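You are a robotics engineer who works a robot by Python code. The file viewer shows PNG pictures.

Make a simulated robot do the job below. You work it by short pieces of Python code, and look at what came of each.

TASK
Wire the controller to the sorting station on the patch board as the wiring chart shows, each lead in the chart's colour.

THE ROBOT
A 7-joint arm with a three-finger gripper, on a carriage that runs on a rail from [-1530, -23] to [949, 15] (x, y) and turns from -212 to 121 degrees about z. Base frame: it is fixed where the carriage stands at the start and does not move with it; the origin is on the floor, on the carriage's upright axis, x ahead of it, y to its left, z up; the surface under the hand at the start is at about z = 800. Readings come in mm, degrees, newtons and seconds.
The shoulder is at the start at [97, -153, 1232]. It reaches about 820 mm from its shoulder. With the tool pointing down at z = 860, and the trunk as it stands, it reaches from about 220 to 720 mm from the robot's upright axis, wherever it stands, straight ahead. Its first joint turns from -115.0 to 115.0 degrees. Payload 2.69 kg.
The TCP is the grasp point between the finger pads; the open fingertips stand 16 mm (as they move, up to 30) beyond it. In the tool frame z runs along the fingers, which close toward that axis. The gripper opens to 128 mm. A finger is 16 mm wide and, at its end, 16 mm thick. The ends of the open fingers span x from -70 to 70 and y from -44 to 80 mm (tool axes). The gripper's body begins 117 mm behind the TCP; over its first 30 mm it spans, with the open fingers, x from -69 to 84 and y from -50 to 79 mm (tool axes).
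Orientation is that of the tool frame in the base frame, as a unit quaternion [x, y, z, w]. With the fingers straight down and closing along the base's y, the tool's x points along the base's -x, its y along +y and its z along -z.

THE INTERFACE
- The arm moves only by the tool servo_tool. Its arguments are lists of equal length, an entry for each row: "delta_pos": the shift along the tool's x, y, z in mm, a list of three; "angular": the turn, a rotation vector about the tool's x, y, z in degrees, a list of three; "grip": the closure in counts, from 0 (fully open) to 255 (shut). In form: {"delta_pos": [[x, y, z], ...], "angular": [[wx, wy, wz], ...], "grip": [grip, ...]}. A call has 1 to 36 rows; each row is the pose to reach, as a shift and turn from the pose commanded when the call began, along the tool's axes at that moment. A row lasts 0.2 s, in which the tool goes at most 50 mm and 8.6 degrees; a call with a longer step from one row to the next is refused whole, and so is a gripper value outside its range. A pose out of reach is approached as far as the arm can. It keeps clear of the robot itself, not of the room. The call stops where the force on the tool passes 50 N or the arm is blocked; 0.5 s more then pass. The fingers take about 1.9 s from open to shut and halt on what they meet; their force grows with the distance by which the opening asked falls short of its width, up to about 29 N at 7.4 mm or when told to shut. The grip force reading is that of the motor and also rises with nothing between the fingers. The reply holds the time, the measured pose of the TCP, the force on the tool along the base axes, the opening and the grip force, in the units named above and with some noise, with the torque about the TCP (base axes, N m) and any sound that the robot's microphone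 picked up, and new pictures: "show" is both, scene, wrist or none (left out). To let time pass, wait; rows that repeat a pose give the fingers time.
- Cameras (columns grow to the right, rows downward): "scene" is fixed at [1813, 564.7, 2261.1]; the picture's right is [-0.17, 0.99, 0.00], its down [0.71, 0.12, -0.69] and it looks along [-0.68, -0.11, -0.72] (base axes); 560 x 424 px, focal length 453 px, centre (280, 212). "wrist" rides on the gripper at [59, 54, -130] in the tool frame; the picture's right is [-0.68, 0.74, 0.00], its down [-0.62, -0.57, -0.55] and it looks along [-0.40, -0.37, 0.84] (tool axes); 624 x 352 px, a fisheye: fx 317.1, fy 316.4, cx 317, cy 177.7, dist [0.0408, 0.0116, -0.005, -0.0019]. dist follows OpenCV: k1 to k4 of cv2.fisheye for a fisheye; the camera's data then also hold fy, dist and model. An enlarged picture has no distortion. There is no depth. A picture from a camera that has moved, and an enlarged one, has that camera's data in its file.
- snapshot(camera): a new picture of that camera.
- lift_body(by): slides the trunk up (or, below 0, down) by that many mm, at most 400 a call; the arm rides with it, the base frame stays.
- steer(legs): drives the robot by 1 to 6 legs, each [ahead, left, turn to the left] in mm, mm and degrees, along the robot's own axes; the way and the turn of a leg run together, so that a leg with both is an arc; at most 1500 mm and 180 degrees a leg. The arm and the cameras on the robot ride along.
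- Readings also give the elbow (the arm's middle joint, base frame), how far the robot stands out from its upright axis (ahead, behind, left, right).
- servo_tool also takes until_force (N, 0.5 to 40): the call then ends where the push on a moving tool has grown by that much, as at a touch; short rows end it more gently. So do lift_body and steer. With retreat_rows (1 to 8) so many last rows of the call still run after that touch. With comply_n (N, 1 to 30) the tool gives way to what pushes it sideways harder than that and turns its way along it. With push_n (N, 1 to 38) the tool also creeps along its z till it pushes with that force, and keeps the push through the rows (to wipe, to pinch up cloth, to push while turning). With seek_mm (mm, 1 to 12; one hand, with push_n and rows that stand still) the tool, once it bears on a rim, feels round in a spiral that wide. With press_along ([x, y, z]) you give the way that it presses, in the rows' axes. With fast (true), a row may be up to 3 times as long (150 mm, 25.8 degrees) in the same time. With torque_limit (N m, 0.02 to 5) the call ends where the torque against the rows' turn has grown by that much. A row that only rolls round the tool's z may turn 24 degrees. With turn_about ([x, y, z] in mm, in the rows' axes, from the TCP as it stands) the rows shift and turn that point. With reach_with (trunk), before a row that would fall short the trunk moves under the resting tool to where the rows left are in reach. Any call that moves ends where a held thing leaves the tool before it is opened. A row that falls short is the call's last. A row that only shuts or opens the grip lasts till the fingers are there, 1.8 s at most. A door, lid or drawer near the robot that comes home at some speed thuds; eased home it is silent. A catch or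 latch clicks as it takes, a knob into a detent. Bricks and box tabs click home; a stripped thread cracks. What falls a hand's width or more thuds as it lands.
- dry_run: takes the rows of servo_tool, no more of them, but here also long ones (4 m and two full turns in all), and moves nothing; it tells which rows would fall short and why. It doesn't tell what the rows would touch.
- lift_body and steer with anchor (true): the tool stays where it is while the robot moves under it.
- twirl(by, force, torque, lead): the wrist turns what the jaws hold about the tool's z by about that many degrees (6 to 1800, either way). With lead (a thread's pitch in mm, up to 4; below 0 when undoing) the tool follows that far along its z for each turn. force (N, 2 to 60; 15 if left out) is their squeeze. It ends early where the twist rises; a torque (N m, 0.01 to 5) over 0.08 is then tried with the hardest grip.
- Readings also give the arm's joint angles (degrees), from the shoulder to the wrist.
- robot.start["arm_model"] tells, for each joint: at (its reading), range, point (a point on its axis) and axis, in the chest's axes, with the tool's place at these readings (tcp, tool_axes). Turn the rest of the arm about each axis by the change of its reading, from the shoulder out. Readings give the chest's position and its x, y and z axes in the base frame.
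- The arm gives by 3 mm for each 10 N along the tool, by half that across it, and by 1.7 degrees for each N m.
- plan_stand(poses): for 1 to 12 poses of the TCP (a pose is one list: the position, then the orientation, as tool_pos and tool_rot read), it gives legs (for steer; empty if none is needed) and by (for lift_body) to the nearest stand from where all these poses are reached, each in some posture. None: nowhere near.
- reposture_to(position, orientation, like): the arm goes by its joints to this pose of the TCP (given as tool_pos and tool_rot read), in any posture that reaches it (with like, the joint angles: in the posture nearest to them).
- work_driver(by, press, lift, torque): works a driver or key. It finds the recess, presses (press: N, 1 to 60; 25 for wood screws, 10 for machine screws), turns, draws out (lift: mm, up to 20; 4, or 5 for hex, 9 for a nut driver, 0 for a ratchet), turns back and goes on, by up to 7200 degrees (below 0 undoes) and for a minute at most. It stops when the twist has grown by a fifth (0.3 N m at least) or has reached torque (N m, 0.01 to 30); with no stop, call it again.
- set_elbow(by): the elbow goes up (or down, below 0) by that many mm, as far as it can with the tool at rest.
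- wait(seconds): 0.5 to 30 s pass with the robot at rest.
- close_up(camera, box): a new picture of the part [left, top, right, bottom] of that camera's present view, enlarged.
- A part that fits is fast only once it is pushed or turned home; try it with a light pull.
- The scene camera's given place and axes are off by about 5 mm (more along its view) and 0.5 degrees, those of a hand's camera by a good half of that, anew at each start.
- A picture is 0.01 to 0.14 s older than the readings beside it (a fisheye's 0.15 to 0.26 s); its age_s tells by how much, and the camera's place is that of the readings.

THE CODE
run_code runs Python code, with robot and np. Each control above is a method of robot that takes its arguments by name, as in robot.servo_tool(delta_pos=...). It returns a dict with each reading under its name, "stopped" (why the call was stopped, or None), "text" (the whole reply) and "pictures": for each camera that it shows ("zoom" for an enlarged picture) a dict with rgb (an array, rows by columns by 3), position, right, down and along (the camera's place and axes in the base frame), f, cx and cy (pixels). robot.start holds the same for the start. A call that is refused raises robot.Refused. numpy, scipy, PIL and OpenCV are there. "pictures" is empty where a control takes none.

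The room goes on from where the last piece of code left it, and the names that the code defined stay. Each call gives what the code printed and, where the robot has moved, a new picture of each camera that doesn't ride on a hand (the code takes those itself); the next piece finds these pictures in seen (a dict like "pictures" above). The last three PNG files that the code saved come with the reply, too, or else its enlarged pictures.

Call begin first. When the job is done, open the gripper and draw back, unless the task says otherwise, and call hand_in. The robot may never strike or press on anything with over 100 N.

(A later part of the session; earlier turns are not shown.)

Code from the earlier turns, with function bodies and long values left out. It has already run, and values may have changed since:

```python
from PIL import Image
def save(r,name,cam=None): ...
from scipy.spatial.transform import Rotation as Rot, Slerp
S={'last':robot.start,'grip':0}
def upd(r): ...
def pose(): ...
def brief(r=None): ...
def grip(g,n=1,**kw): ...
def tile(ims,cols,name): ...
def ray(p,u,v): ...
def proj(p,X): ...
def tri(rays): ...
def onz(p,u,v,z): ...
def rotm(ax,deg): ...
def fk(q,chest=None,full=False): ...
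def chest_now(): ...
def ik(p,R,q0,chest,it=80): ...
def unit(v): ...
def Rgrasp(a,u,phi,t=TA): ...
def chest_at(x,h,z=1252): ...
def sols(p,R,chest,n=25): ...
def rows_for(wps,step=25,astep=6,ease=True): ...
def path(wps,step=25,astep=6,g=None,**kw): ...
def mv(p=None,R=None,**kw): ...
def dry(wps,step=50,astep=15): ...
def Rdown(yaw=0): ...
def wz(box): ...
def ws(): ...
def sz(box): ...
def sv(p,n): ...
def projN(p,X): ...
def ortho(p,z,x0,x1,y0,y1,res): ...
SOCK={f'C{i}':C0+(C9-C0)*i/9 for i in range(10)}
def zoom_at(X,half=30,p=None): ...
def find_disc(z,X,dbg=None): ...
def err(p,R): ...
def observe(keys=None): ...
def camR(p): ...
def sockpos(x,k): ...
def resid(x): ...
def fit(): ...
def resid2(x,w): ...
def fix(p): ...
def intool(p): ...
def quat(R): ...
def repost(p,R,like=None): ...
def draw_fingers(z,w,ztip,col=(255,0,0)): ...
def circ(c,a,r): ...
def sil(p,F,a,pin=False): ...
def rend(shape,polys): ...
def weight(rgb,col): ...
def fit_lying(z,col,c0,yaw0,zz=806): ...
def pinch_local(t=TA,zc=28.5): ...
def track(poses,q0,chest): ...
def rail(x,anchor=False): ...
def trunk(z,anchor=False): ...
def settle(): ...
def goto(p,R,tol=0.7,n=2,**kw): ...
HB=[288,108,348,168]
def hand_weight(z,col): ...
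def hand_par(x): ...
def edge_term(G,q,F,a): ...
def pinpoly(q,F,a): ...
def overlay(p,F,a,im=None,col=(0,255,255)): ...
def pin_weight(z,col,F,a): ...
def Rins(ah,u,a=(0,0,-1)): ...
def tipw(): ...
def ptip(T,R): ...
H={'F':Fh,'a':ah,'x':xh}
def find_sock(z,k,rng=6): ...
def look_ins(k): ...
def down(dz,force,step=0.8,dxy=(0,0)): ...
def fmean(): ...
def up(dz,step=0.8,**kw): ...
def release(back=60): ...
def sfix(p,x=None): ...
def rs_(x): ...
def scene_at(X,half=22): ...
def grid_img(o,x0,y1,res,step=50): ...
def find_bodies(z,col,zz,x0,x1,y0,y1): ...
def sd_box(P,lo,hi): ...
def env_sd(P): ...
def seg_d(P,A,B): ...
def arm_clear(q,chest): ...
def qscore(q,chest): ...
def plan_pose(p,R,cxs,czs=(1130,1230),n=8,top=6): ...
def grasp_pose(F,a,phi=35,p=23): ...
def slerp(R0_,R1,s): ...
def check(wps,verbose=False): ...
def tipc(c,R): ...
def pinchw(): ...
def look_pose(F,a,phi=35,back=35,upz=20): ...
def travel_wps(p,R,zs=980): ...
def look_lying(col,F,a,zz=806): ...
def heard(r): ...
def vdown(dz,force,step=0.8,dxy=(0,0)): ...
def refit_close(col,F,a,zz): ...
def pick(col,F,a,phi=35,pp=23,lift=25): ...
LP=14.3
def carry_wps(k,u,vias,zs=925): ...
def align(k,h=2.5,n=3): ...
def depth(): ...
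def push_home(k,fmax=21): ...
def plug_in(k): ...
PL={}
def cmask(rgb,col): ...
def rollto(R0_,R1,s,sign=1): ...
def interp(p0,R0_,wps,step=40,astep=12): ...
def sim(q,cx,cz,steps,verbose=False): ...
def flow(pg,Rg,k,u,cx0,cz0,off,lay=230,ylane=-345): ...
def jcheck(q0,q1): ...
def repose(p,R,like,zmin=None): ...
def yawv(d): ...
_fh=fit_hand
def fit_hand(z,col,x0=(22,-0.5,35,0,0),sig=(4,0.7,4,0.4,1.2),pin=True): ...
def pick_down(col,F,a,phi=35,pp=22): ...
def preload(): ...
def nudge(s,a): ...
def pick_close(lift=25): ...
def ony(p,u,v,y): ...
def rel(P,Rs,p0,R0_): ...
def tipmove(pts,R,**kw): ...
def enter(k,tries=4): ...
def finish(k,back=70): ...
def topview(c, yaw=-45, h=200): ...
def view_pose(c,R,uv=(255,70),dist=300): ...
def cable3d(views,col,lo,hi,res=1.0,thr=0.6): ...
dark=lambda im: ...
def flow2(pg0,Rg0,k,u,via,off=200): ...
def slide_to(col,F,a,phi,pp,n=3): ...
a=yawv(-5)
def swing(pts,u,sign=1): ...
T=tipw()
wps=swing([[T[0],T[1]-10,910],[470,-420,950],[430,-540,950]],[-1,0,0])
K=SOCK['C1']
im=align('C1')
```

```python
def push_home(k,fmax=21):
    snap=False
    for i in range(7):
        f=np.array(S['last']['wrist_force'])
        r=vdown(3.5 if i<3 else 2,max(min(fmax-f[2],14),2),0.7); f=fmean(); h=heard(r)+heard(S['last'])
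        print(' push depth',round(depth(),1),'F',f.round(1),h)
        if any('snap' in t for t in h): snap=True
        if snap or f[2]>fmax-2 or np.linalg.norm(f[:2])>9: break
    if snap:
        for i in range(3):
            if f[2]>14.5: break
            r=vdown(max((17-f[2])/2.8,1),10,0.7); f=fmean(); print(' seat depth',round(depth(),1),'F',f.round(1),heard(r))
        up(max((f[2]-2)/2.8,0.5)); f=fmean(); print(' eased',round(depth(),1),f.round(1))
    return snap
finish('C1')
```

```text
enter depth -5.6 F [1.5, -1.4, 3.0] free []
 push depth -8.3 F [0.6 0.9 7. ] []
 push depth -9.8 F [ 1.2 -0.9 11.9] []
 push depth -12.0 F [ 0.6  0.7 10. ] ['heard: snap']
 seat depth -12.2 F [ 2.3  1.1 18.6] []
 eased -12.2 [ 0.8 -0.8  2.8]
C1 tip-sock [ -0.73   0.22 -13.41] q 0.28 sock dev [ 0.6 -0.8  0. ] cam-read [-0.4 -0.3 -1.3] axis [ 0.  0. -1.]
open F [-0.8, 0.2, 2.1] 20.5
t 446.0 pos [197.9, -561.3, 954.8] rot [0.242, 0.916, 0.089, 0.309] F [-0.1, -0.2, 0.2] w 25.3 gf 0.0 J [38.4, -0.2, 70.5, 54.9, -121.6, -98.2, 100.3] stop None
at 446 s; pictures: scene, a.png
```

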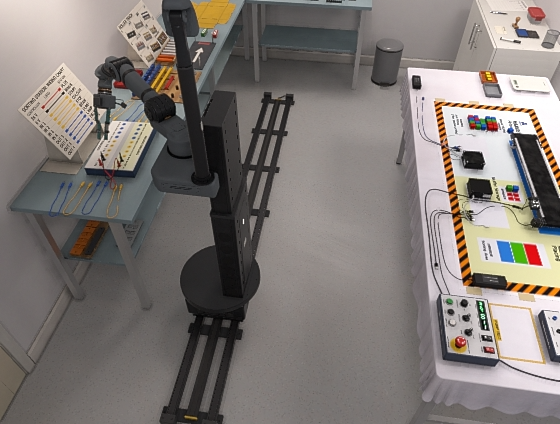

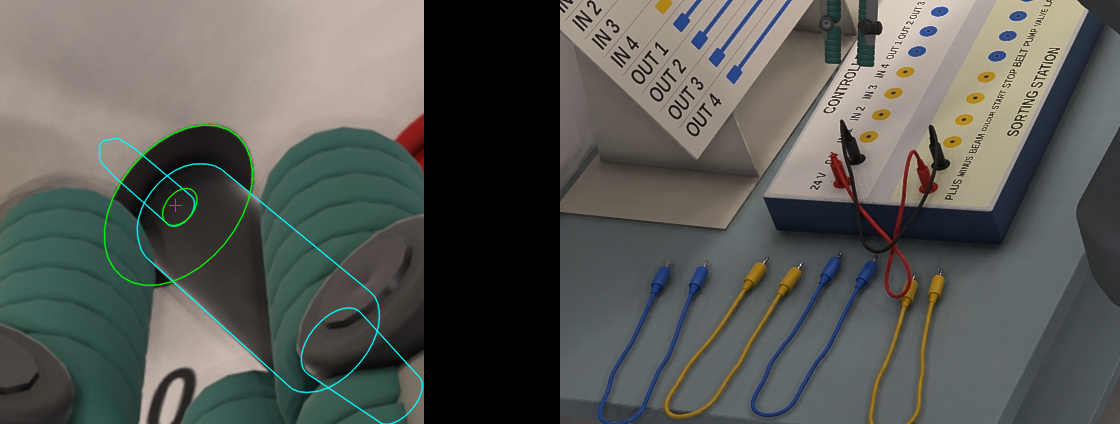

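```python
F,a=[t for t in PL['-yellow'] if t[0][1]<-520][0][:2]
pg,Rg=grasp_pose(F,a,36,19.5)
def flow3(pg,Rg,k,u,cx0,cz0,cx1,hang,cz2=1230):
    Ri=Rins(H['a'],u);T0=pg+Rg@(H['F']+H['a']*LP);K=SOCK[k]
    dz=1360-cz0;T1=np.r_[T0[0],T0[1],1260-dz];T2=np.array(hang,float)-[cx1-cx0,0,0]
    st=[('p',[ptip(T1,Rg)]),('trunk',1360)]
    T1=T1+[0,0,dz]
    st.append(('p',[ptip(T1+(T2-T1)*s,rollto(Rg,Ri,s)) for s in(.25,.5,.75,1)]))
    st+=[('rail',cx1),('p',[ptip(np.array(hang)-[0,0,120],Ri)]),('trunk',cz2),('p',[ptip(K+[0,0,60],Ri),ptip(K,Ri)])]
    return st
res=[]
for cx0 in (-300,-150,0):
  for cz0 in (1150,):
    ch=chest_at(cx0,-89,cz0)
    for q in [q for q in sols(pg,Rg,ch,14) if q[5]<0][:4]:
      for cx1 in (-150,0,300,400):
        s_,qe=sim(q,cx0,cz0,flow3(pg,Rg,'S4',[0,1,0],cx0,cz0,cx1,[40,-500,1230]))
        res.append((s_,cx0,cx1,q,qe))
res.sort(key=lambda t:-t[0])
for s_,cx0,cx1,q,qe in res[:10]: print(round(s_),cx0,cx1,q.round(0),qe.round(0))
s_,cx0,cx1,q,qe=res[0]; sim(q,cx0,1150,flow3(pg,Rg,'S4',[0,1,0],cx0,1150,cx1,[40,-500,1230]),True)
```

```text
-3 -300 400 [ -16.   37.   69.  103.  -96.  -67. -123.] [ -8.  85.  57. 125. -62. -44.  39.]
-5 -300 300 [ -16.   37.   69.  103.  -96.  -67. -123.] [-41. 109.  56. 127. -52. -45.  37.]
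-8 -150 400 [  15.   14.   71.   95. -106.  -72. -116.] [  1.  75.  56. 131. -54. -47.  32.]
-10 -150 300 [  15.   14.   71.   95. -106.  -72. -116.] [-35. 104.  56. 131. -48. -47.  33.]
-18 -300 400 [  53.  -61.   72.   91.  -77.  -63. -112.] [111. -90.  57. 122. -11. -42.  42.]
-18 -300 -150 [  53.  -61.   72.   91.  -77.  -63. -112.] [  36. -112.   64.   92.  119.  -44.    3.]
-20 -150 400 [  30.   -7.   71.   96. -101.  -71. -116.] [  1.  75.  56. 131. -54. -47.  32.]
-28 -150 -150 [  57.  -43.   73.   86.  -96.  -72. -107.] [  35. -111.   64.   93.  118.  -44.    4.]
-30 -150 400 [  57.  -43.   73.   86.  -96.  -72. -107.] [111. -90.  57. 122. -11. -42.  42.]
-31 -150 300 [  30.   -7.   71.   96. -101.  -71. -116.] [-35. 104.  56. 131. -48. -47.  33.]
   -300 1150 [ -12.   31.   27.  112. -101.  -88.  -84.] 37 [ 76. 186.]
   -300 1360 [  26.   47.   16.  114. -115.  -58.  120.] -3 [315.  49.]
   400 1360 [ 20.  53.  35. 118. -98. -44.  87.] 38 [438. 175.]
   400 1230 [ -8.  85.  57. 125. -62. -44.  39.] 36 [188. 135.]
at 446 s; pictures: none, as the robot has not moved
```

```python
def flow4(pg,Rg,k,u,cx0,cz0,cx1,hang,cz2=1230,um=(-1,0.6,0),sign=1):
    Ri=Rins(H['a'],u);Rm=Rins(H['a'],um);T0=pg+Rg@(H['F']+H['a']*LP);K=SOCK[k]
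    dz=1360-cz0;T1=np.r_[T0[0]-30,T0[1],890];T2=np.r_[T0[0]-50,T0[1],1230];T3=np.array(hang,float)-[cx1-cx0,0,0]
    st=[('p',[ptip(T1,Rg)]),('trunk',1360)]
    T1=T1+[0,0,dz]
    st.append(('p',[ptip(T1+(T2-T1)*s,rollto(Rg,Rm,s,sign)) for s in(.25,.5,.75,1)]))
    st.append(('p',[ptip(T3,Ri)]))
    st+=[('rail',cx1),('p',[ptip(np.array(hang)-[0,0,120],Ri)]),('trunk',cz2),('p',[ptip(K+[0,0,60],Ri),ptip(K,Ri)])]
    return st
res=[]
for cx0 in (-200,-100,0):
    ch=chest_at(cx0,-89,1150)
    for q in [q for q in sols(pg,Rg,ch,14) if q[5]<0][:4]:
      for cx1 in (340,420):
        s_,qe=sim(q,cx0,1150,flow4(pg,Rg,'S4',[0,1,0],cx0,1150,cx1,[40,-500,1230]))
        res.append((s_,cx0,cx1,q,qe))
res.sort(key=lambda t:-t[0])
for s_,cx0,cx1,q,qe in res[:8]: print(round(s_),cx0,cx1,q.round(0),qe.round(0))
s_,cx0,cx1,q,qe=res[0]; sim(q,cx0,1150,flow4(pg,Rg,'S4',[0,1,0],cx0,1150,cx1,[40,-500,1230]),True)
```

```text
23 -100 340 [  -8.   52.   78.   71. -115.  -92. -100.] [-27.  99.  56. 127. -56. -45.  37.]
23 -100 420 [  -8.   52.   78.   71. -115.  -92. -100.] [-13.  90.  58. 117. -73. -43.  51.]
21 -100 340 [ -12.   55.   79.   68. -114.  -94.  -98.] [-29. 102.  57. 125. -59. -44.  39.]
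21 -100 420 [ -12.   55.   79.   68. -114.  -94.  -98.] [-16.  93.  58. 115. -75. -42.  53.]
10 -100 420 [  30.    0.   72.   89. -107.  -76. -110.] [ 17.  55.  56. 136. -45. -50.  26.]
4 0 420 [  46.  -10.   80.   65. -110.  -93.  -94.] [ 22.  48.  57. 139. -40. -52.  23.]
1 0 340 [  79.  -53.   95.   28.  -99. -107.  -66.] [ 111. -101.   57.  126.    3.  -47.   42.]
1 0 420 [  79.  -53.   95.   28.  -99. -107.  -66.] [111. -86.  57. 120. -16. -40.  43.]
   -100 1150 [  -5.   50.   66.   75. -113. -102.  -91.] 23 [ 69. 230.]
   -100 1360 [  -0.   44.   15.  116. -117.  -78.  107.] 23 [335. 119.]
   -100 1360 [  12.   61.   11.  120. -114.  -57.  118.] 29 [441. 111.]
   340 1360 [  5.  69.  32. 124. -94. -43.  82.] 34 [438. 151.]
   340 1230 [-27.  99.  56. 127. -56. -45.  37.] 31 [188.  98.]
at 446 s; pictures: none, as the robot has not moved
```

```python
def weight(rgb,col):
    W=cmask(rgb,col).astype(np.float32)*2-1
    W[cmask(rgb,'green')]=0
    return W
p,R=pose(); mv(p+[60,30,130],R); rail(-100); trunk(1160); brief()
pl_,Rl=look_pose(F,a,36,back=40)
if repose(pl_+[0,0,130],Rl,[-5,50,60,78,-113,-102,-91]):
    if check([(pl_,Rl)]):
        mv(pl_,Rl,g=210); brief()
        F_,a_,q,im=look_lying('yellow',F,a); tile([im,ws()['rgb']],2,'a.png')
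```

```text
t 452.3 pos [-253.4, -539.0, 1026.6] rot [0.241, 0.916, 0.088, 0.31] F [-0.2, 0.0, -0.2] w 25.3 gf 0.0 J [36.2, -0.8, 42.3, 81.3, -119.9, -98.6, 103.6] stop None
repose [   1.   44.   59.   74. -109. -111.  -83.] 0.0 clear(env,zmin,arm,self) [130. 938. 191. 224.]
t 456.2 pos [-184.8, -541.7, 979.8] rot [0.862, -0.229, 0.437, -0.117] F [-0.8, -0.8, 0.8] w 25.3 gf 0.1 J [5.3, 39.0, 56.9, 77.6, -109.8, -108.4, -84.6] stop None
dry: every row is in reach | own: err 0.0 clear [ 61. 228.] min|j6| 97.0 end [   6.   39.   77.   68. -114.  -97.  -96.]
t 457.8 pos [-184.6, -541.0, 846.5] rot [0.859, -0.23, 0.442, -0.118] F [0.0, 0.1, 0.0] w 22.4 gf 0.1 J [4.9, 39.9, 79.0, 66.0, -114.3, -97.5, -95.8] stop None
lying [-116.64 -541.34    1.12] q 0.87 moved [-0.6  0.1  0. ]
at 458 s; pictures: scene, a.png
```

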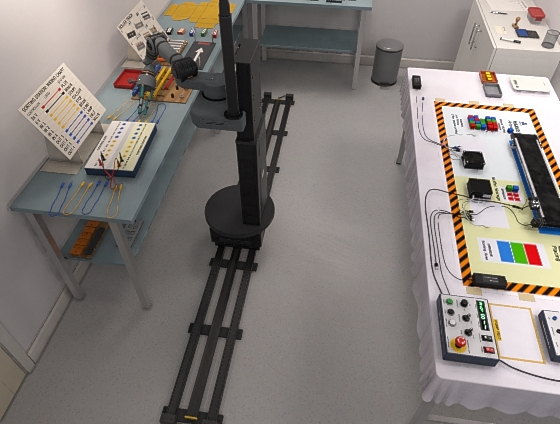

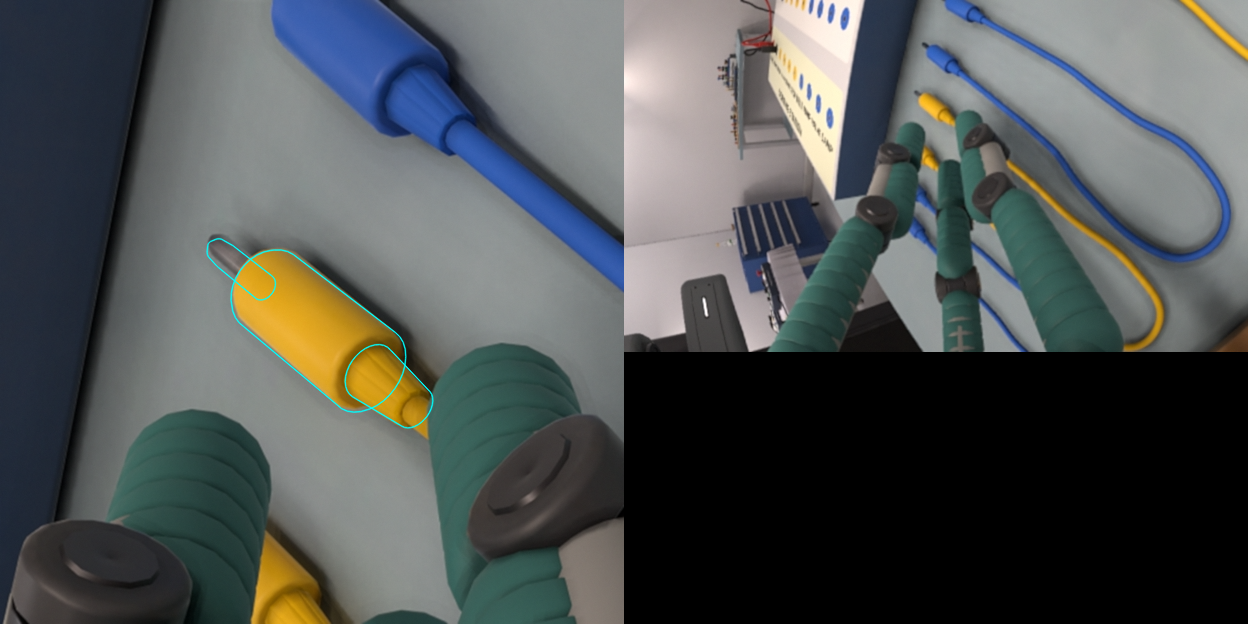

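```python
def grab(col,F,a,phi=36,pp=19.8):
    al=pick_down(col,F,a,phi,pp)
    if al is None: return False
    if abs(al)>1.6:
        nudge(al,a); F2,a2,q,z,H['im0']=refit_close(col,F,a,F[2]); d=grasp_pose(F2,a,phi,pp)[0]-z['tcp']; print('after nudge',round(d@a,1),round(d[2],1))
    H['pp']=pp+1
    return pick_close()
c=F_-a_*13; a=yawv(0.4); F=c+a*13
grab('yellow',F,a)
```

```text
close refit q 0.96 d [-1.6  1.1 -7.9]
close refit q 0.93 d [ 0.2 -0.2 -4.5]
touch1 1.6 True
touch2 1.3 True w 18.3
preload [0.3, -0.1, 6.2] z 1.1 q 0.92 along -1.3 lat -1.3 dz -0.1
closed w 15.7 28.8 [0.1, 0.7, 2.1]
lifted w 15.7
hand [20.36 -0.75 38.01  0.06  1.35] 0.9
at 472 s; pictures: scene, a.png
```

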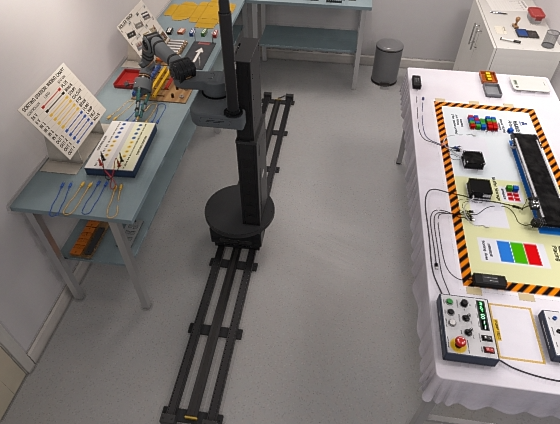

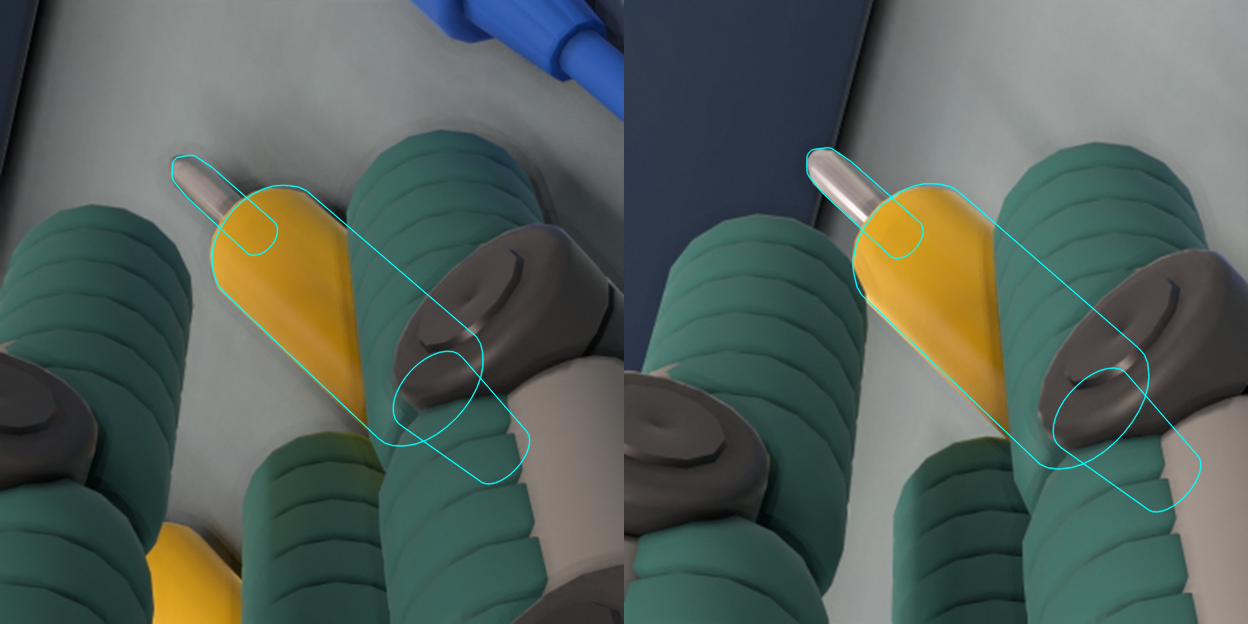

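```python
def hoist(u,cx1,hang,um=(-1,0.6,0),sign=1,back=(-30,0)):
    p,R=pose();T0=tipw();Ri=Rins(H['a'],u);Rm=Rins(H['a'],um);H['R']=Ri
    r=mv(*ptip([T0[0]+back[0],T0[1]+back[1],900],R),step=12)
    trunk(1360);T1=tipw();T2=np.r_[T0[0]+back[0]*1.6,T0[1]+back[1]*1.6,1230]
    cx0=S['last']['chest position'][0];T3=np.array(hang,float)-[cx1-cx0,0.0153*(cx1-cx0),0]
    w=[ptip(T1+(T2-T1)*s,rollto(R,Rm,s,sign)) for s in(.25,.5,.75,1)]+[ptip(T3,Ri)]
    if not check(w): return False
    r=path(w,step=15,astep=5)
    if r['stopped']: return False
    rail(cx1); upd(robot.wait(seconds=6)); brief(); print(tipw()); return True
if hoist([0,1,0],400,[50,-510,1230]):
    zs_=scene_at([50,-520,1020],60); vw=ws()
    tile([zs_['rgb'],vw['rgb']],2,'a.png')
```

```text
dry: every row is in reach | own: err 0.0 clear [320. 115.] min|j6| 54.0 end [  16.   54.   17.  113. -114.  -54.  119.]
t 499.3 pos [49.6, -480.6, 1281.2] rot [0.824, 0.462, -0.176, 0.275] F [-0.4, -0.3, -0.7] w 16.0 gf 29.2 J [19.3, 50.2, 15.2, 114.8, -113.9, -53.7, 119.6] stop None
[  48.61 -505.36 1229.12]
at 500 s; pictures: scene, a.png
```

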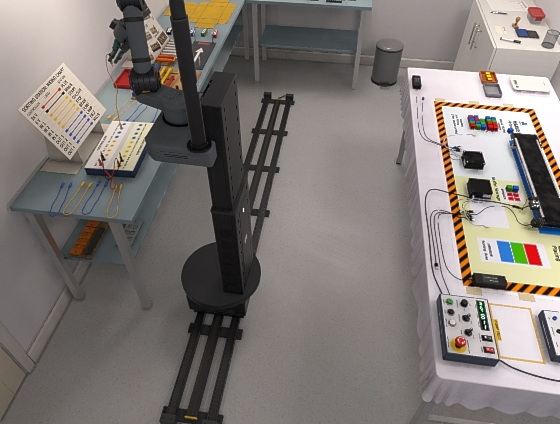

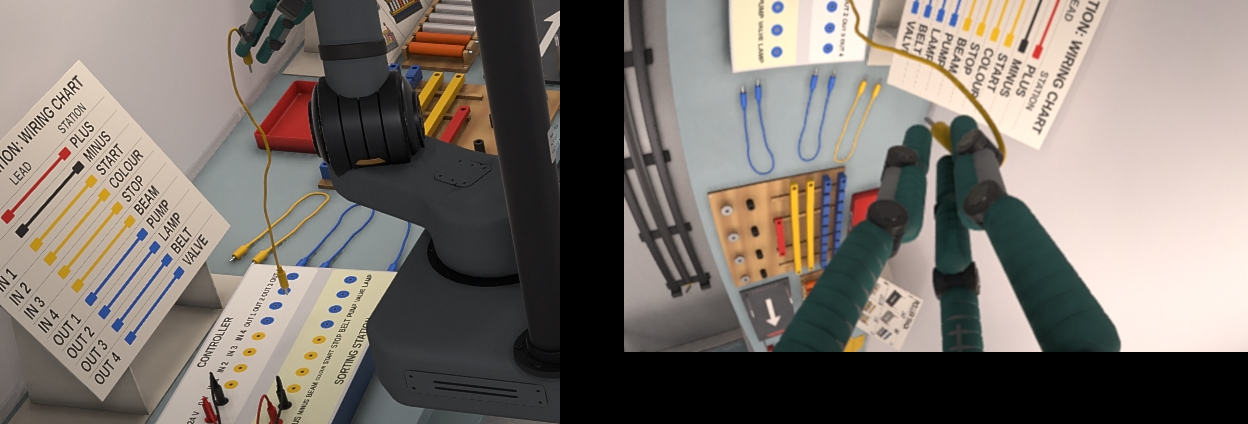

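```python
T=tipw()
for zq in(895,915,935): print(onz(zs_,287,295,zq))
off=onz(zs_,287,295,T[2]-313)-T; print(off)
def laydown(off,touch,dirv,zs=850,drag=50):
    R=H['R'];dirv=unit(dirv);b=np.r_[touch[:2],zs]-off
    tipmove([b+[0,0,25]],R,step=10); upd(robot.wait(seconds=2.5))
    return tipmove([b+[0,0,-3],b+dirv*drag*0.6+[0,0,-25],b+dirv*drag*1.4+[0,0,-52],b+dirv*drag*1.6+[0,0,-85]],R,step=7)
laydown(off,[65,-530],[-1,0,0]); settle(); print(tipw())
zs_=scene_at([50,-530,920],40); tile([zs_['rgb'],ws()['rgb']],2,'a.png')
```

```text
[  76.95 -531.81  895.  ]
[ 102.41 -515.77  915.  ]
[ 127.86 -499.72  935.  ]
[  55.23   -9.51 -313.  ]
dry: every row is in reach | own: err 0.0 clear [508. 190.] min|j6| 51.0 end [  21.   48.   26.  108. -111.  -51.  114.]
dry: every row is in reach | own: err 0.0 clear [403. 193.] min|j6| 47.0 end [  28.   43.   50.   92. -106.  -47.  101.]
[ -70.78 -521.14 1078.31]
at 511 s; pictures: scene, a.png
```

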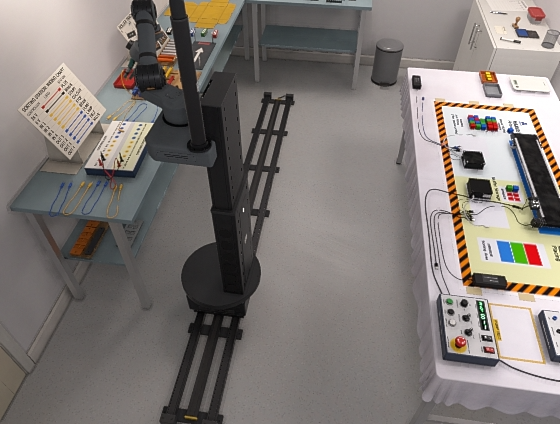

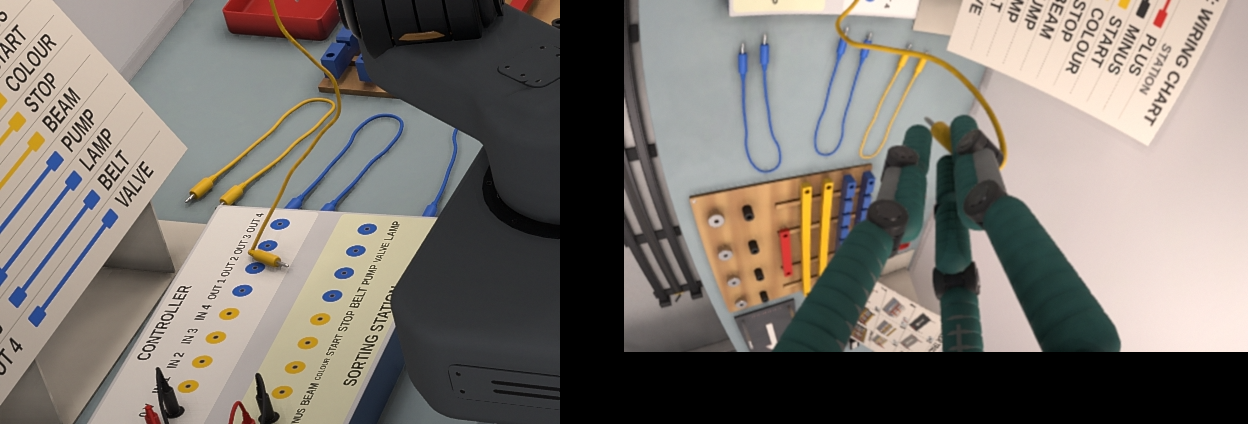

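```python
K=SOCK['S4']
tipmove([[60,-460,1090],[130,-440,1060]],H['R'],step=12); trunk(1240); settle(); print(tipw())
im1=scene_at([80,-530,880],36)['rgb']
tipmove([K+[0,25,40],K+[0,0,9]],H['R'],step=10); settle(); brief()
tile([im1,scene_at([80,-530,880],36)['rgb'],ws()['rgb']],2,'a.png')
```

```text
dry: every row is in reach | own: err 0.0 clear [398. 120.] min|j6| 44.0 end [ -2.  85.  39. 134. -79. -44.  51.]
[ 129.7  -438.04  944.97]
dry: every row is in reach | own: err 0.0 clear [194. 119.] min|j6| 43.0 end [-16.  91.  57. 122. -62. -44.  40.]
t 520.9 pos [152.1, -450.9, 910.1] rot [0.822, 0.467, -0.174, 0.274] F [0.7, -0.7, 0.5] w 16.0 gf 28.6 J [-16.0, 90.9, 57.7, 122.5, -60.8, -44.1, 39.2] stop None
at 521 s; pictures: scene, a.png
```

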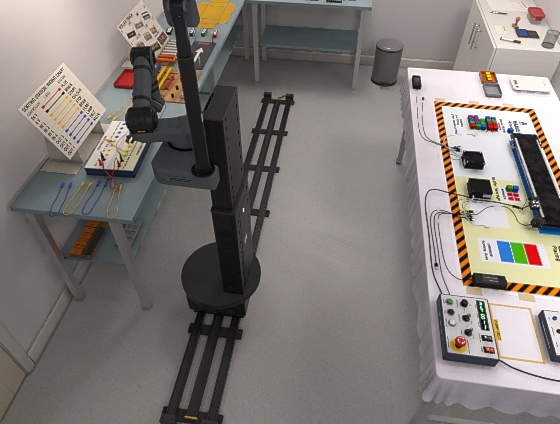

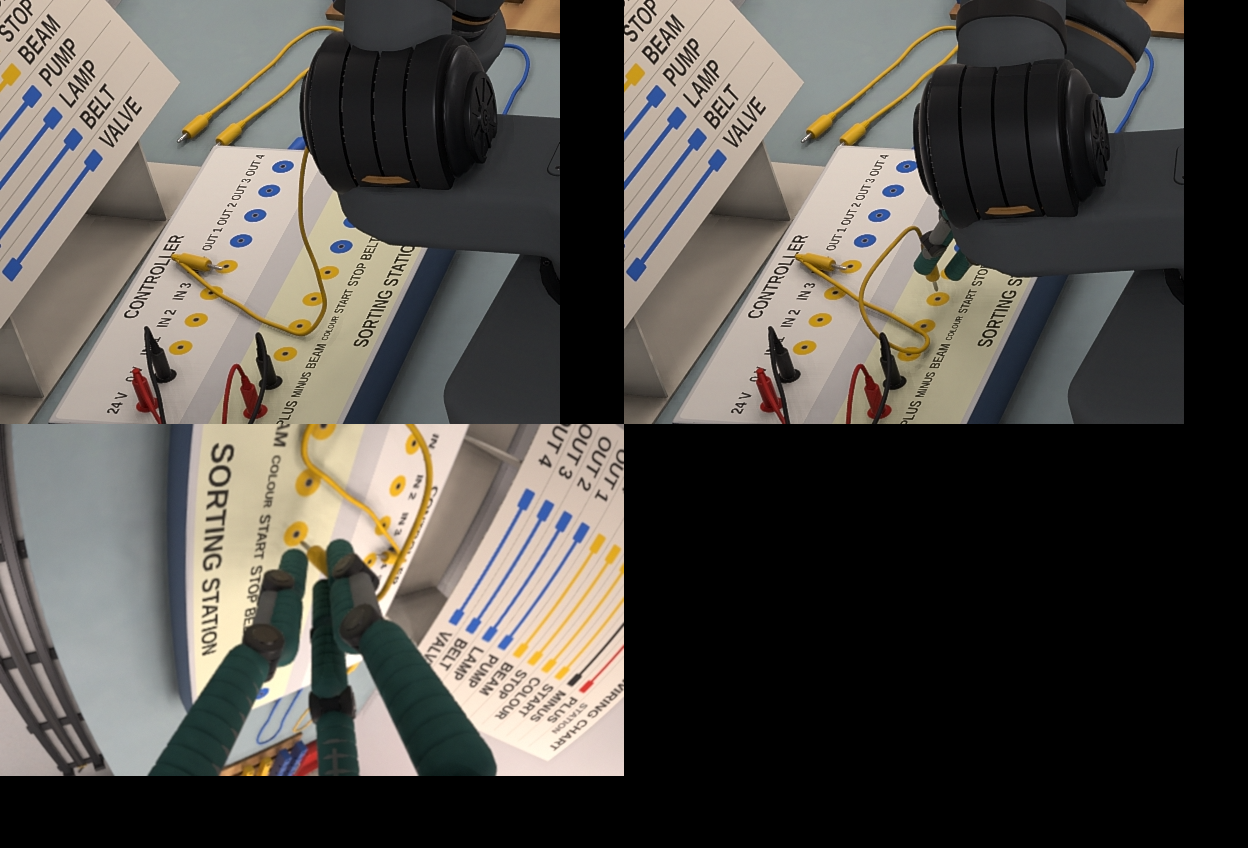

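```python
tipmove([K+[0,10,60],[90,-490,1000],[50,-520,1090]],H['R'],step=15); trunk(1360); upd(robot.wait(seconds=4)); T=tipw(); print(T)
tipmove([[10,-530,1205]],H['R'],step=10); upd(robot.wait(seconds=5)); T=tipw()
zs_=scene_at([40,-530,980],50); tile([zs_['rgb'],ws()['rgb']],2,'a.png')
```

```text
dry: every row is in reach | own: err 0.0 clear [220. 131.] min|j6| 42.0 end [  19.   48.   19.  115. -112.  -50.  115.]
[  50.57 -518.08 1210.62]
dry: every row is in reach | own: err 0.0 clear [507. 193.] min|j6| 52.0 end [  20.   48.   26.  105. -114.  -52.  119.]
at 538 s; pictures: scene, a.png
```

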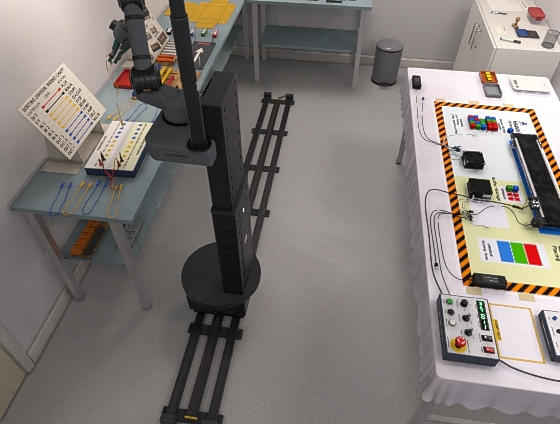

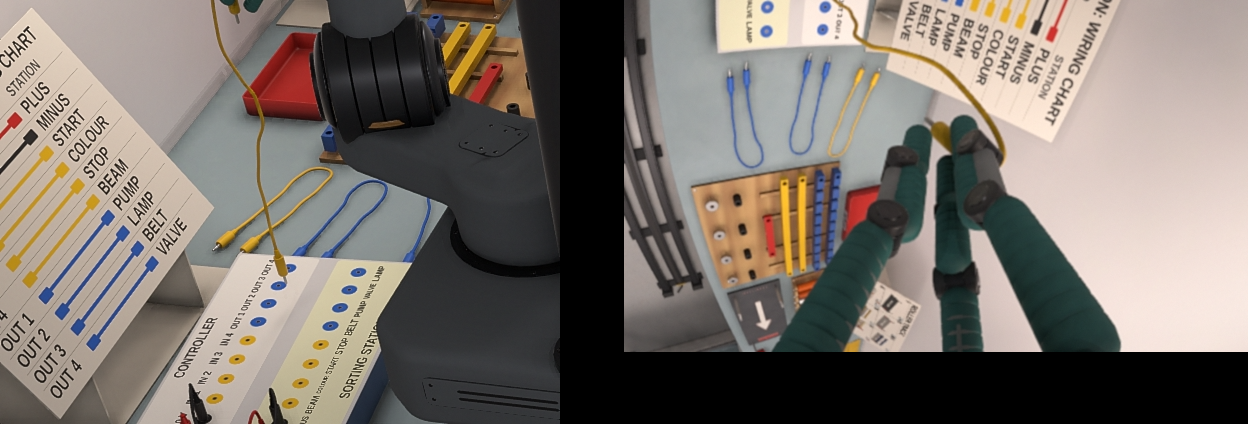

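```python
T=tipw(); off=onz(zs_,286,283,T[2]-318)-T; print(off)
laydown(off,[25,-575],yawv(62),drag=62); settle(); print(tipw())
im1=scene_at([80,-530,880],36)['rgb']
tipmove([[110,-440,1050]],H['R'],step=10); trunk(1240); 
tipmove([K+[0,25,40],K+[0,0,9]],H['R'],step=10); settle(); brief()
tile([im1,scene_at([80,-530,880],36)['rgb']],2,'a.png')
```

```text
[  40.82  -11.15 -318.  ]
dry: every row is in reach | own: err 0.0 clear [473. 204.] min|j6| 51.0 end [  22.   42.   33.   96. -115.  -51.  124.]
dry: every row is in reach | own: err 0.0 clear [414. 184.] min|j6| 44.0 end [ 12.  65.  41. 116. -94. -44.  78.]
[  30.22 -475.78 1082.83]
dry: every row is in reach | own: err 0.0 clear [389. 146.] min|j6| 44.0 end [ -4.  87.  43. 127. -82. -44.  55.]
dry: every row is in reach | own: err 0.0 clear [194. 118.] min|j6| 43.0 end [-18.  93.  58. 121. -63. -44.  41.]
t 555.3 pos [153.8, -451.3, 909.8] rot [0.821, 0.469, -0.174, 0.275] F [-1.0, 0.3, -0.1] w 16.0 gf 29.2 J [-17.8, 92.7, 58.0, 121.5, -62.0, -43.8, 40.0] stop None
at 555 s; pictures: scene, a.png
```

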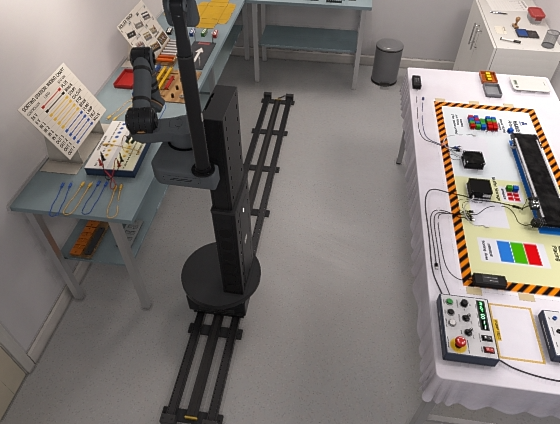

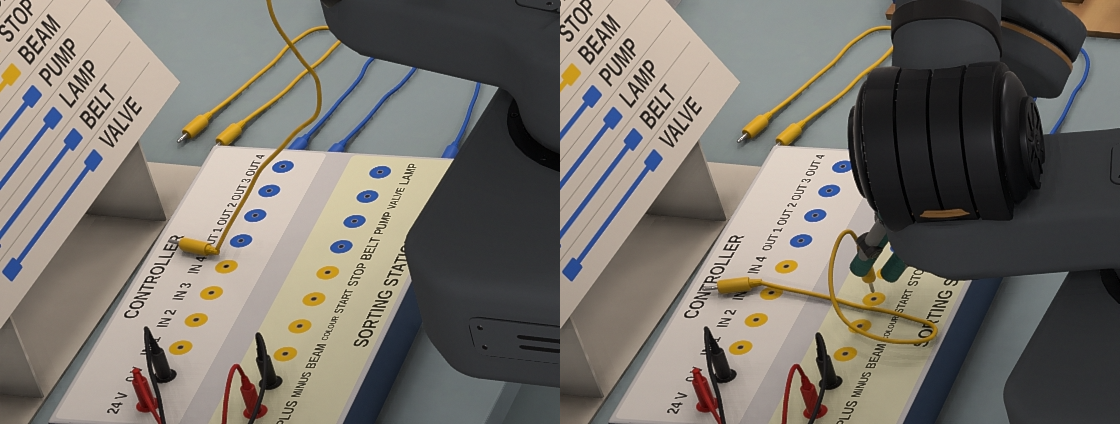

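```python
def align(k,h=2.5,n=4):
    for i in range(n):
        d,q,im=look_ins(k)
        if q<0.12: print('poor socket view');break
        if np.linalg.norm(d[:2])<0.9 and d[2]<h+2.5: break
        if i<n-1:
            p,R=pose(); ea=np.degrees(np.linalg.norm(Rot.from_matrix(R@H['R'].T).as_rotvec()))
            mv(p-d*[0.75,0.75,1]+[0,0,h],H['R'] if ea>1.2 else R,step=4)
    H['d']=d;H['q']=q
    return im
def insert(k,back=70):
    im=align(k); Image.fromarray(im).save('b.png') if H['q']<0.2 or np.linalg.norm(H['d'][:2])>1.6 else None
    if H['q']<0.2 or np.linalg.norm(H['d'][:2])>1.6: print('not aligned'); return False
    return finish(k,back)
insert('S4')
```

```text
S4 tip-sock [1.52 2.03 8.17] q 0.37 sock dev [-0.4 -0.8  0. ] cam-read [-0.1  0.7  0.2] axis [ 0.  0. -1.]
S4 tip-sock [0.54 0.17 3.23] q 0.34 sock dev [-1.1 -2.5  0. ] cam-read [ 1.1 -1.2  1.1] axis [ 0.  0. -1.]
enter depth -1.3 F [2.2, 1.3, 0.2] stop []
S4 tip-sock [ 0.77  0.19 -0.93] q 0.32 sock dev [-0.2 -1.4  0. ] cam-read [-0.9 -0.1  0.4] axis [ 0.01  0.   -1.  ]
enter depth 0.7 F [2.3, 0.0, 1.7] stop []
S4 tip-sock [-0.83 -0.56  0.33] q 0.31 sock dev [-0.2 -2.7  0. ] cam-read [-0.8 -1.2 -0.3] axis [ 0.01 -0.01 -1.  ]
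enter depth -0.2 F [1.3, -0.6, 0.3] stop []
S4 tip-sock [-0.69 -0.59 -0.69] q 0.34 sock dev [-0.1 -1.1  0. ] cam-read [ 0.1 -0.5 -0.5] axis [ 0.   -0.01 -1.  ]
enter depth -6.6 F [1.3, -0.3, 2.4] free []
 push depth -8.1 F [2.7 0.1 9.1] []
 push depth -12.2 F [1.4 0.8 8.7] []
 push depth -14.0 F [ 0.6 -1.5 11. ] ['heard: snap']
 seat depth -14.0 F [ 1.7 -3.2 15.1] []
 eased -14.0 [ 2.  -0.9  5.6]
S4 tip-sock [  0.3   -0.04 -13.13] q 0.21 sock dev [-0.9 -2.   0. ] cam-read [-1.7 -0.4  0.9] axis [ 0.   -0.01 -1.  ]
open F [0.0, 0.0, 0.6] 20.5
t 581.2 pos [156.3, -409.1, 951.2] rot [0.82, 0.469, -0.175, 0.278] F [-0.4, 0.2, 0.3] w 25.6 gf 0.1 J [-12.0, 95.9, 48.6, 131.5, -70.0, -44.7, 39.3] stop None
at 581 s; pictures: scene, a.png
```

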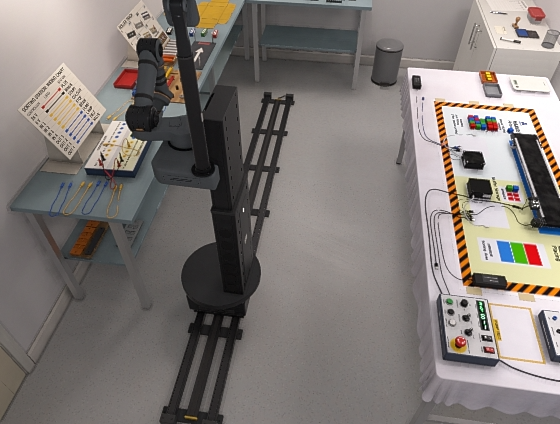

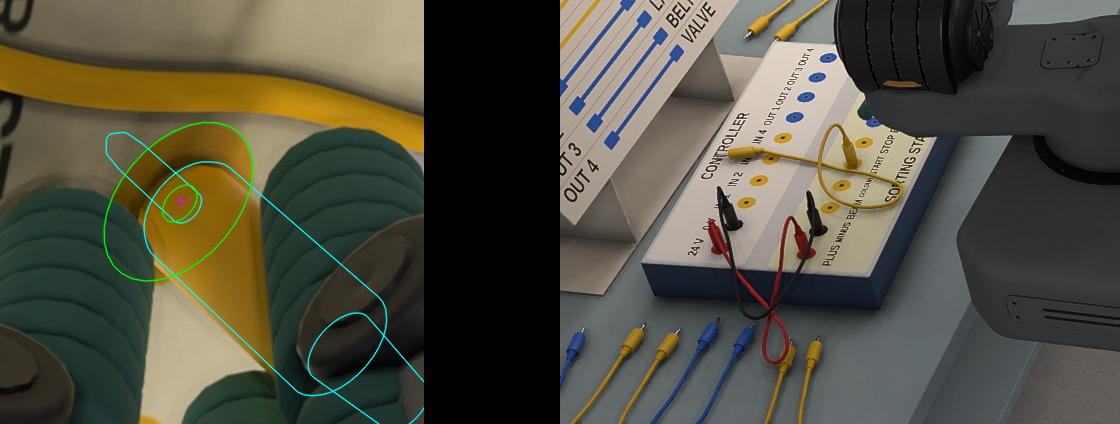

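```python
def locate(col,c,zz,half=18,rad=45):
    z=scene_at([c[0],c[1],zz],half); f=find_bodies(z,col,zz,c[0]-rad,c[0]+rad,c[1]-rad,c[1]+rad)
    return z,f
z,f=locate('yellow',[155,-602],856)
z=scene_at([155,-602,856],14); F,a,x,q=fit_lying(z,'yellow',[155,-602],-88,856); print(x,q); Image.fromarray(overlay(z,F,a)).save('a.png')
def flow5(pg,Rg,k,u,vias,cx1,sign=1):
    Ri=Rins(H['a'],u);K=SOCK[k];T0=pg+Rg@(H['F']+H['a']*LP);T1=np.r_[T0[:2],T0[2]+70];T2=np.array(vias,float)
    return [('p',[ptip(T1,Rg)]+[ptip(T1+(T2-T1)*s,rollto(Rg,Ri,s,sign)) for s in(.25,.5,.75,1)]),('rail',cx1),('p',[ptip(K+[0,0,70],Ri),ptip(K,Ri)])]
def search(pg,Rg,flowf,cxs,czs=(1150,1240),n=12,top=6,fam=None):
    res=[]
    for cx0 in cxs:
        for cz0 in czs:
            ch=chest_at(cx0,-89,cz0)
            for q in [q for q in sols(pg,Rg,ch,n) if fam is None or q[5]*fam>0][:4]:
                s_,qe=sim(q,cx0,cz0,flowf(cx0,cz0)); res.append((min(s_,qscore(q,ch)),cx0,cz0,q,qe))
    res.sort(key=lambda t:-t[0])
    for s_,cx0,cz0,q,qe in res[:top]: print(round(s_),cx0,cz0,q.round(0),qe.round(0))
    return res
pg,Rg=grasp_pose(F,a,41,20.5)
res=search(pg,Rg,lambda cx,cz:flow5(pg,Rg,'C2',[-1,0,0],[240,-560,980],400),[-150,0,330,420,520],top=10)
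```

```text
yellow centre,yaw [ 160.29 -596.24  291.5 ] q 0.8 0.64
[ 160.01 -596.51  -70.45] 0.8310956687809912
34 330 1240 [ -24.   86.   74.   96.  -75.  -56. -121.] [  27.   14.   76.   64. -125.  -82.   85.]
31 420 1240 [  72.  -36.   72.  105.  -42.  -55. -132.] [  37.    0.   75.   66. -124.  -79.   85.]
29 330 1240 [  65.  -41.   71.  120.  -19.  -67. -140.] [  36.    2.   75.   66. -124.  -79.   85.]
29 330 1240 [  67.  -44.   71.  119.  -19.  -66. -140.] [  36.    2.   75.   66. -124.  -79.   85.]
29 330 1240 [  78.  -59.   71.  113.  -20.  -61. -137.] [  36.    1.   75.   66. -124.  -79.   85.]
28 330 1150 [  82.  -64.   54.  120.  -27.  -52. -131.] [  37.    1.   61.   73. -122.  -86.   92.]
27 420 1240 [ -12.   79.   78.   79.  -89.  -60. -104.] [  23.   18.   76.   63. -125.  -83.   85.]
22 420 1240 [-30.  97.  86.  56. -98. -66. -84.] [  14.   31.   79.   56. -125.  -88.   87.]
21 330 1150 [ -33.   95.   59.   98.  -85.  -57. -104.] [  15.   29.   64.   65. -123.  -95.   93.]
19 -150 1150 [  59. -116.   65.   83. -116.   34.  -22.] [  60.  -30.   64.   65.   10.   87. -131.]
at 581 s; pictures: a.png
```

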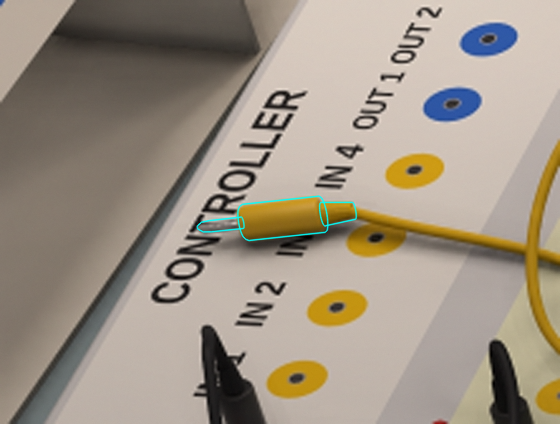

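```python
def travel2(p,R,zs=990,sign=-1):
    p0,R0_=pose();c0=pinchw();c1=p+R@pinch_local()
    a0=np.r_[c0[:2],max(c0[2],zs)];a1=np.r_[c1[:2],max(c1[2],zs)]
    w=[tipc(a0,R0_)]
    for s in (0.25,0.5,0.75,1): w.append(tipc(a0+(a1-a0)*s,rollto(R0_,R,s,sign)))
    return w+[(p,R)]
pl_,Rl=look_pose(F,a,41,back=38,upz=22)
p,R=pose(); mv(p+[0,-50,40],R); rail(360)
w=travel2(pl_+[0,0,35],Rl,985)
if check(w+[(pl_,Rl)]):
    path(w,g=210); r=mv(pl_,Rl,step=8,until_force=4); brief()
    F_,a_,q,im=look_lying('yellow',F,a,856); tile([im,ws()['rgb']],2,'a.png')
```

```text
dry: every row is in reach | own: err 0.0 clear [145. 131.] min|j6| 42.0 end [-41. 108.  76.  77. -93. -62. -98.]
t 594.1 pos [138.4, -536.6, 902.0] rot [-0.58, 0.701, -0.388, -0.148] F [-0.9, 0.8, -0.4] w 22.5 gf 0.1 J [-41.6, 108.7, 76.0, 76.8, -92.1, -61.8, -98.9] stop None
lying [ 159.69 -597.34  -67.92] q 0.87 moved [ 0.2 -0.6  0. ]
at 595 s; pictures: scene, a.png
```

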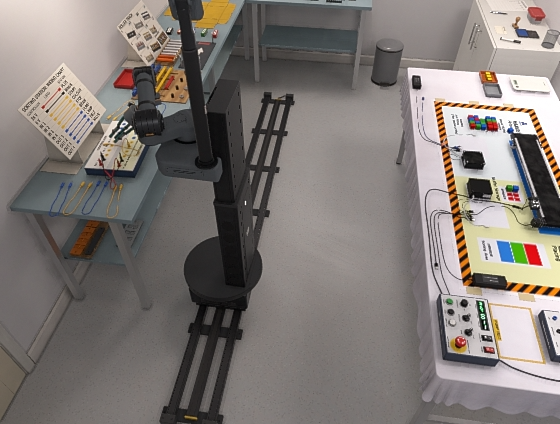

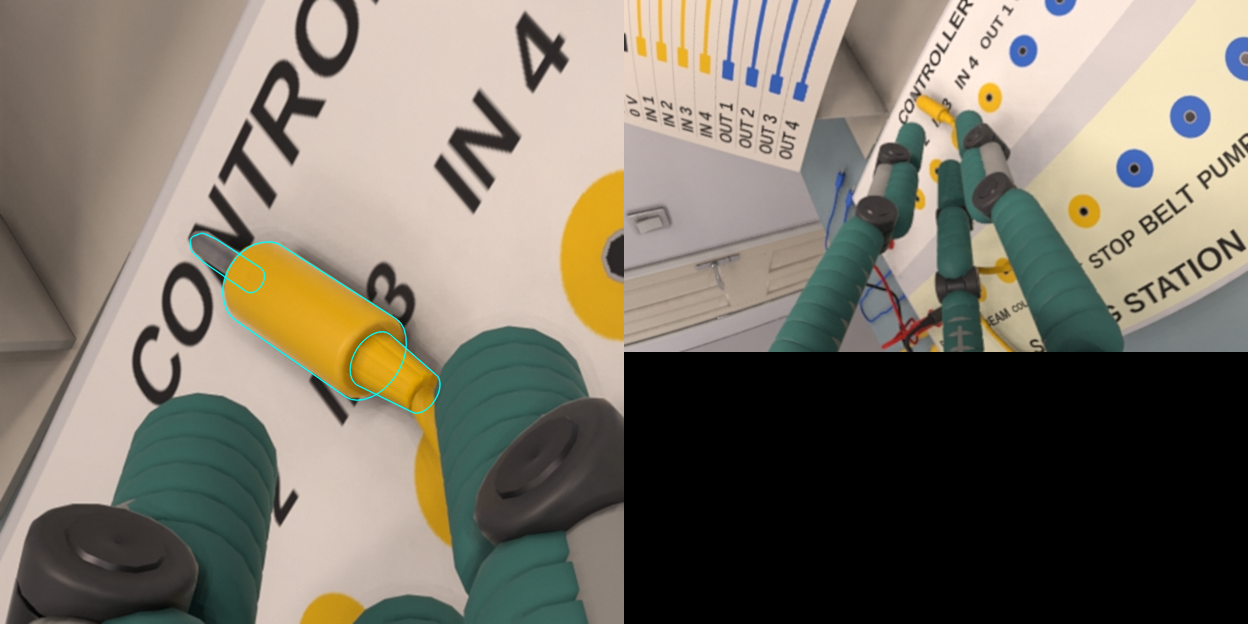

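```python
c=F_-a_*13; a=yawv(-69); F=c+a*13
grab('yellow',F,a,38,20)
```

```text
close refit q 0.93 d [-2.1  1.6 -6.7]
close refit q 0.91 d [ 1.  -0.2 -4.8]
touch1 2.6 True
touch2 1.0 True w 18.2
preload [-0.1, 0.0, 4.7] z 0.9 q 0.91 along -0.5 lat -0.1 dz -1.1
closed w 15.8 29.2 [0.7, 0.9, 3.3]
lifted w 15.8
hand [18.72 -1.37 50.87  0.65 -0.81] 0.88
at 608 s; pictures: scene, a.png
```

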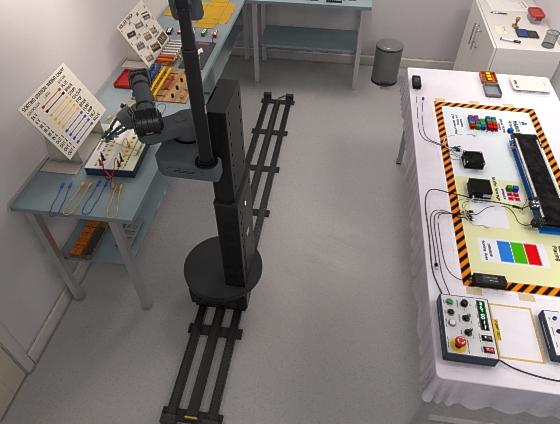

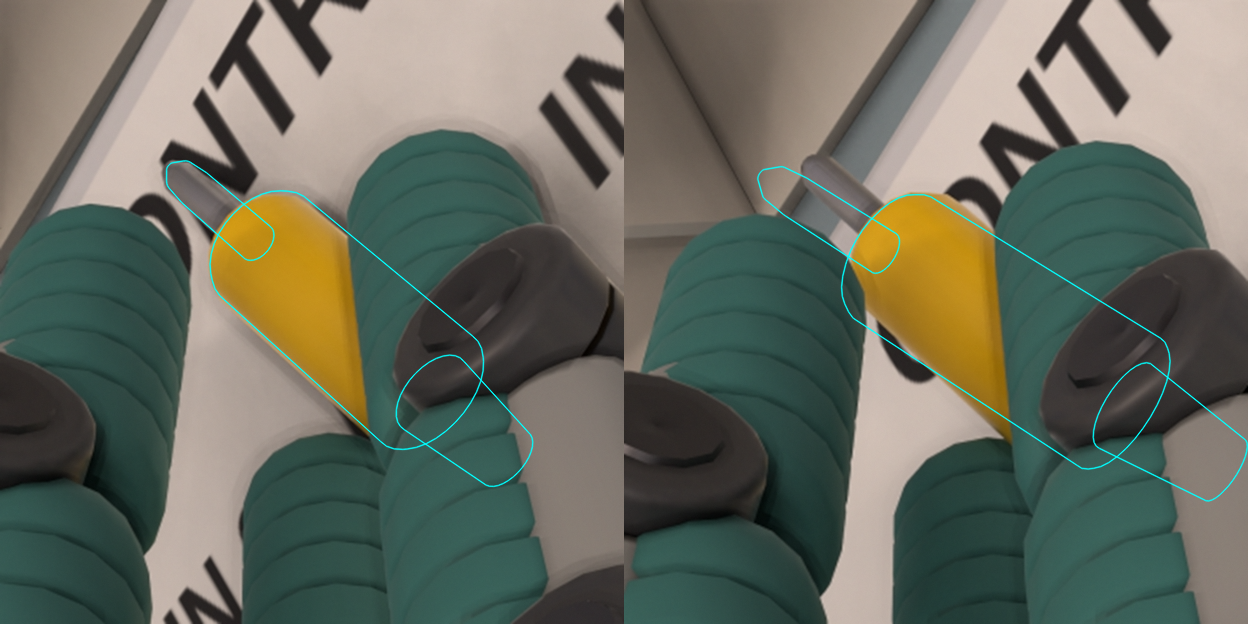

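```python
def fit_hand(z,col,x0=(22,-0.5,35,0,0),sig=(4,0.7,4,0.4,1.2),pin=True):
    x1=(x0[0],-0.7,x0[2]+1.0,0,0.7)
    b=_fh(z,col,x1,(4,0.5,0.5,0.2,0.3),False)
    if pin:
        c=_fh(z,col,x0,sig,True)
        if np.linalg.norm(c[0]+c[1]*LP-b[0]-b[1]*LP)<1.3 and abs(c[2][2]-x1[2])<3 and c[3]>b[3]-0.02: return c
        print('(body-only fit)')
    return b
z=wz(HB);Fh,ah,xh,q,im=fit_hand(z,'yellow',x0=(21,-0.5,38,0,0));H.update(F=Fh,a=ah,x=xh);print(xh,q); Image.fromarray(im).save('a.png')
T=tipw(); w=swing([[T[0],T[1],930],[200,-570,990],[270,-540,1000]],[-1,0,0]); check(w)
```

```text
(body-only fit)
[20.14 -0.79 38.88 -0.11  0.67] 0.9160305
dry: every row is in reach | own: err 0.1 clear [160. 194.] min|j6| 50.0 end [   1.   40.   49.   85. -123.  -91.   91.]
at 608 s; pictures: scene, a.png
```

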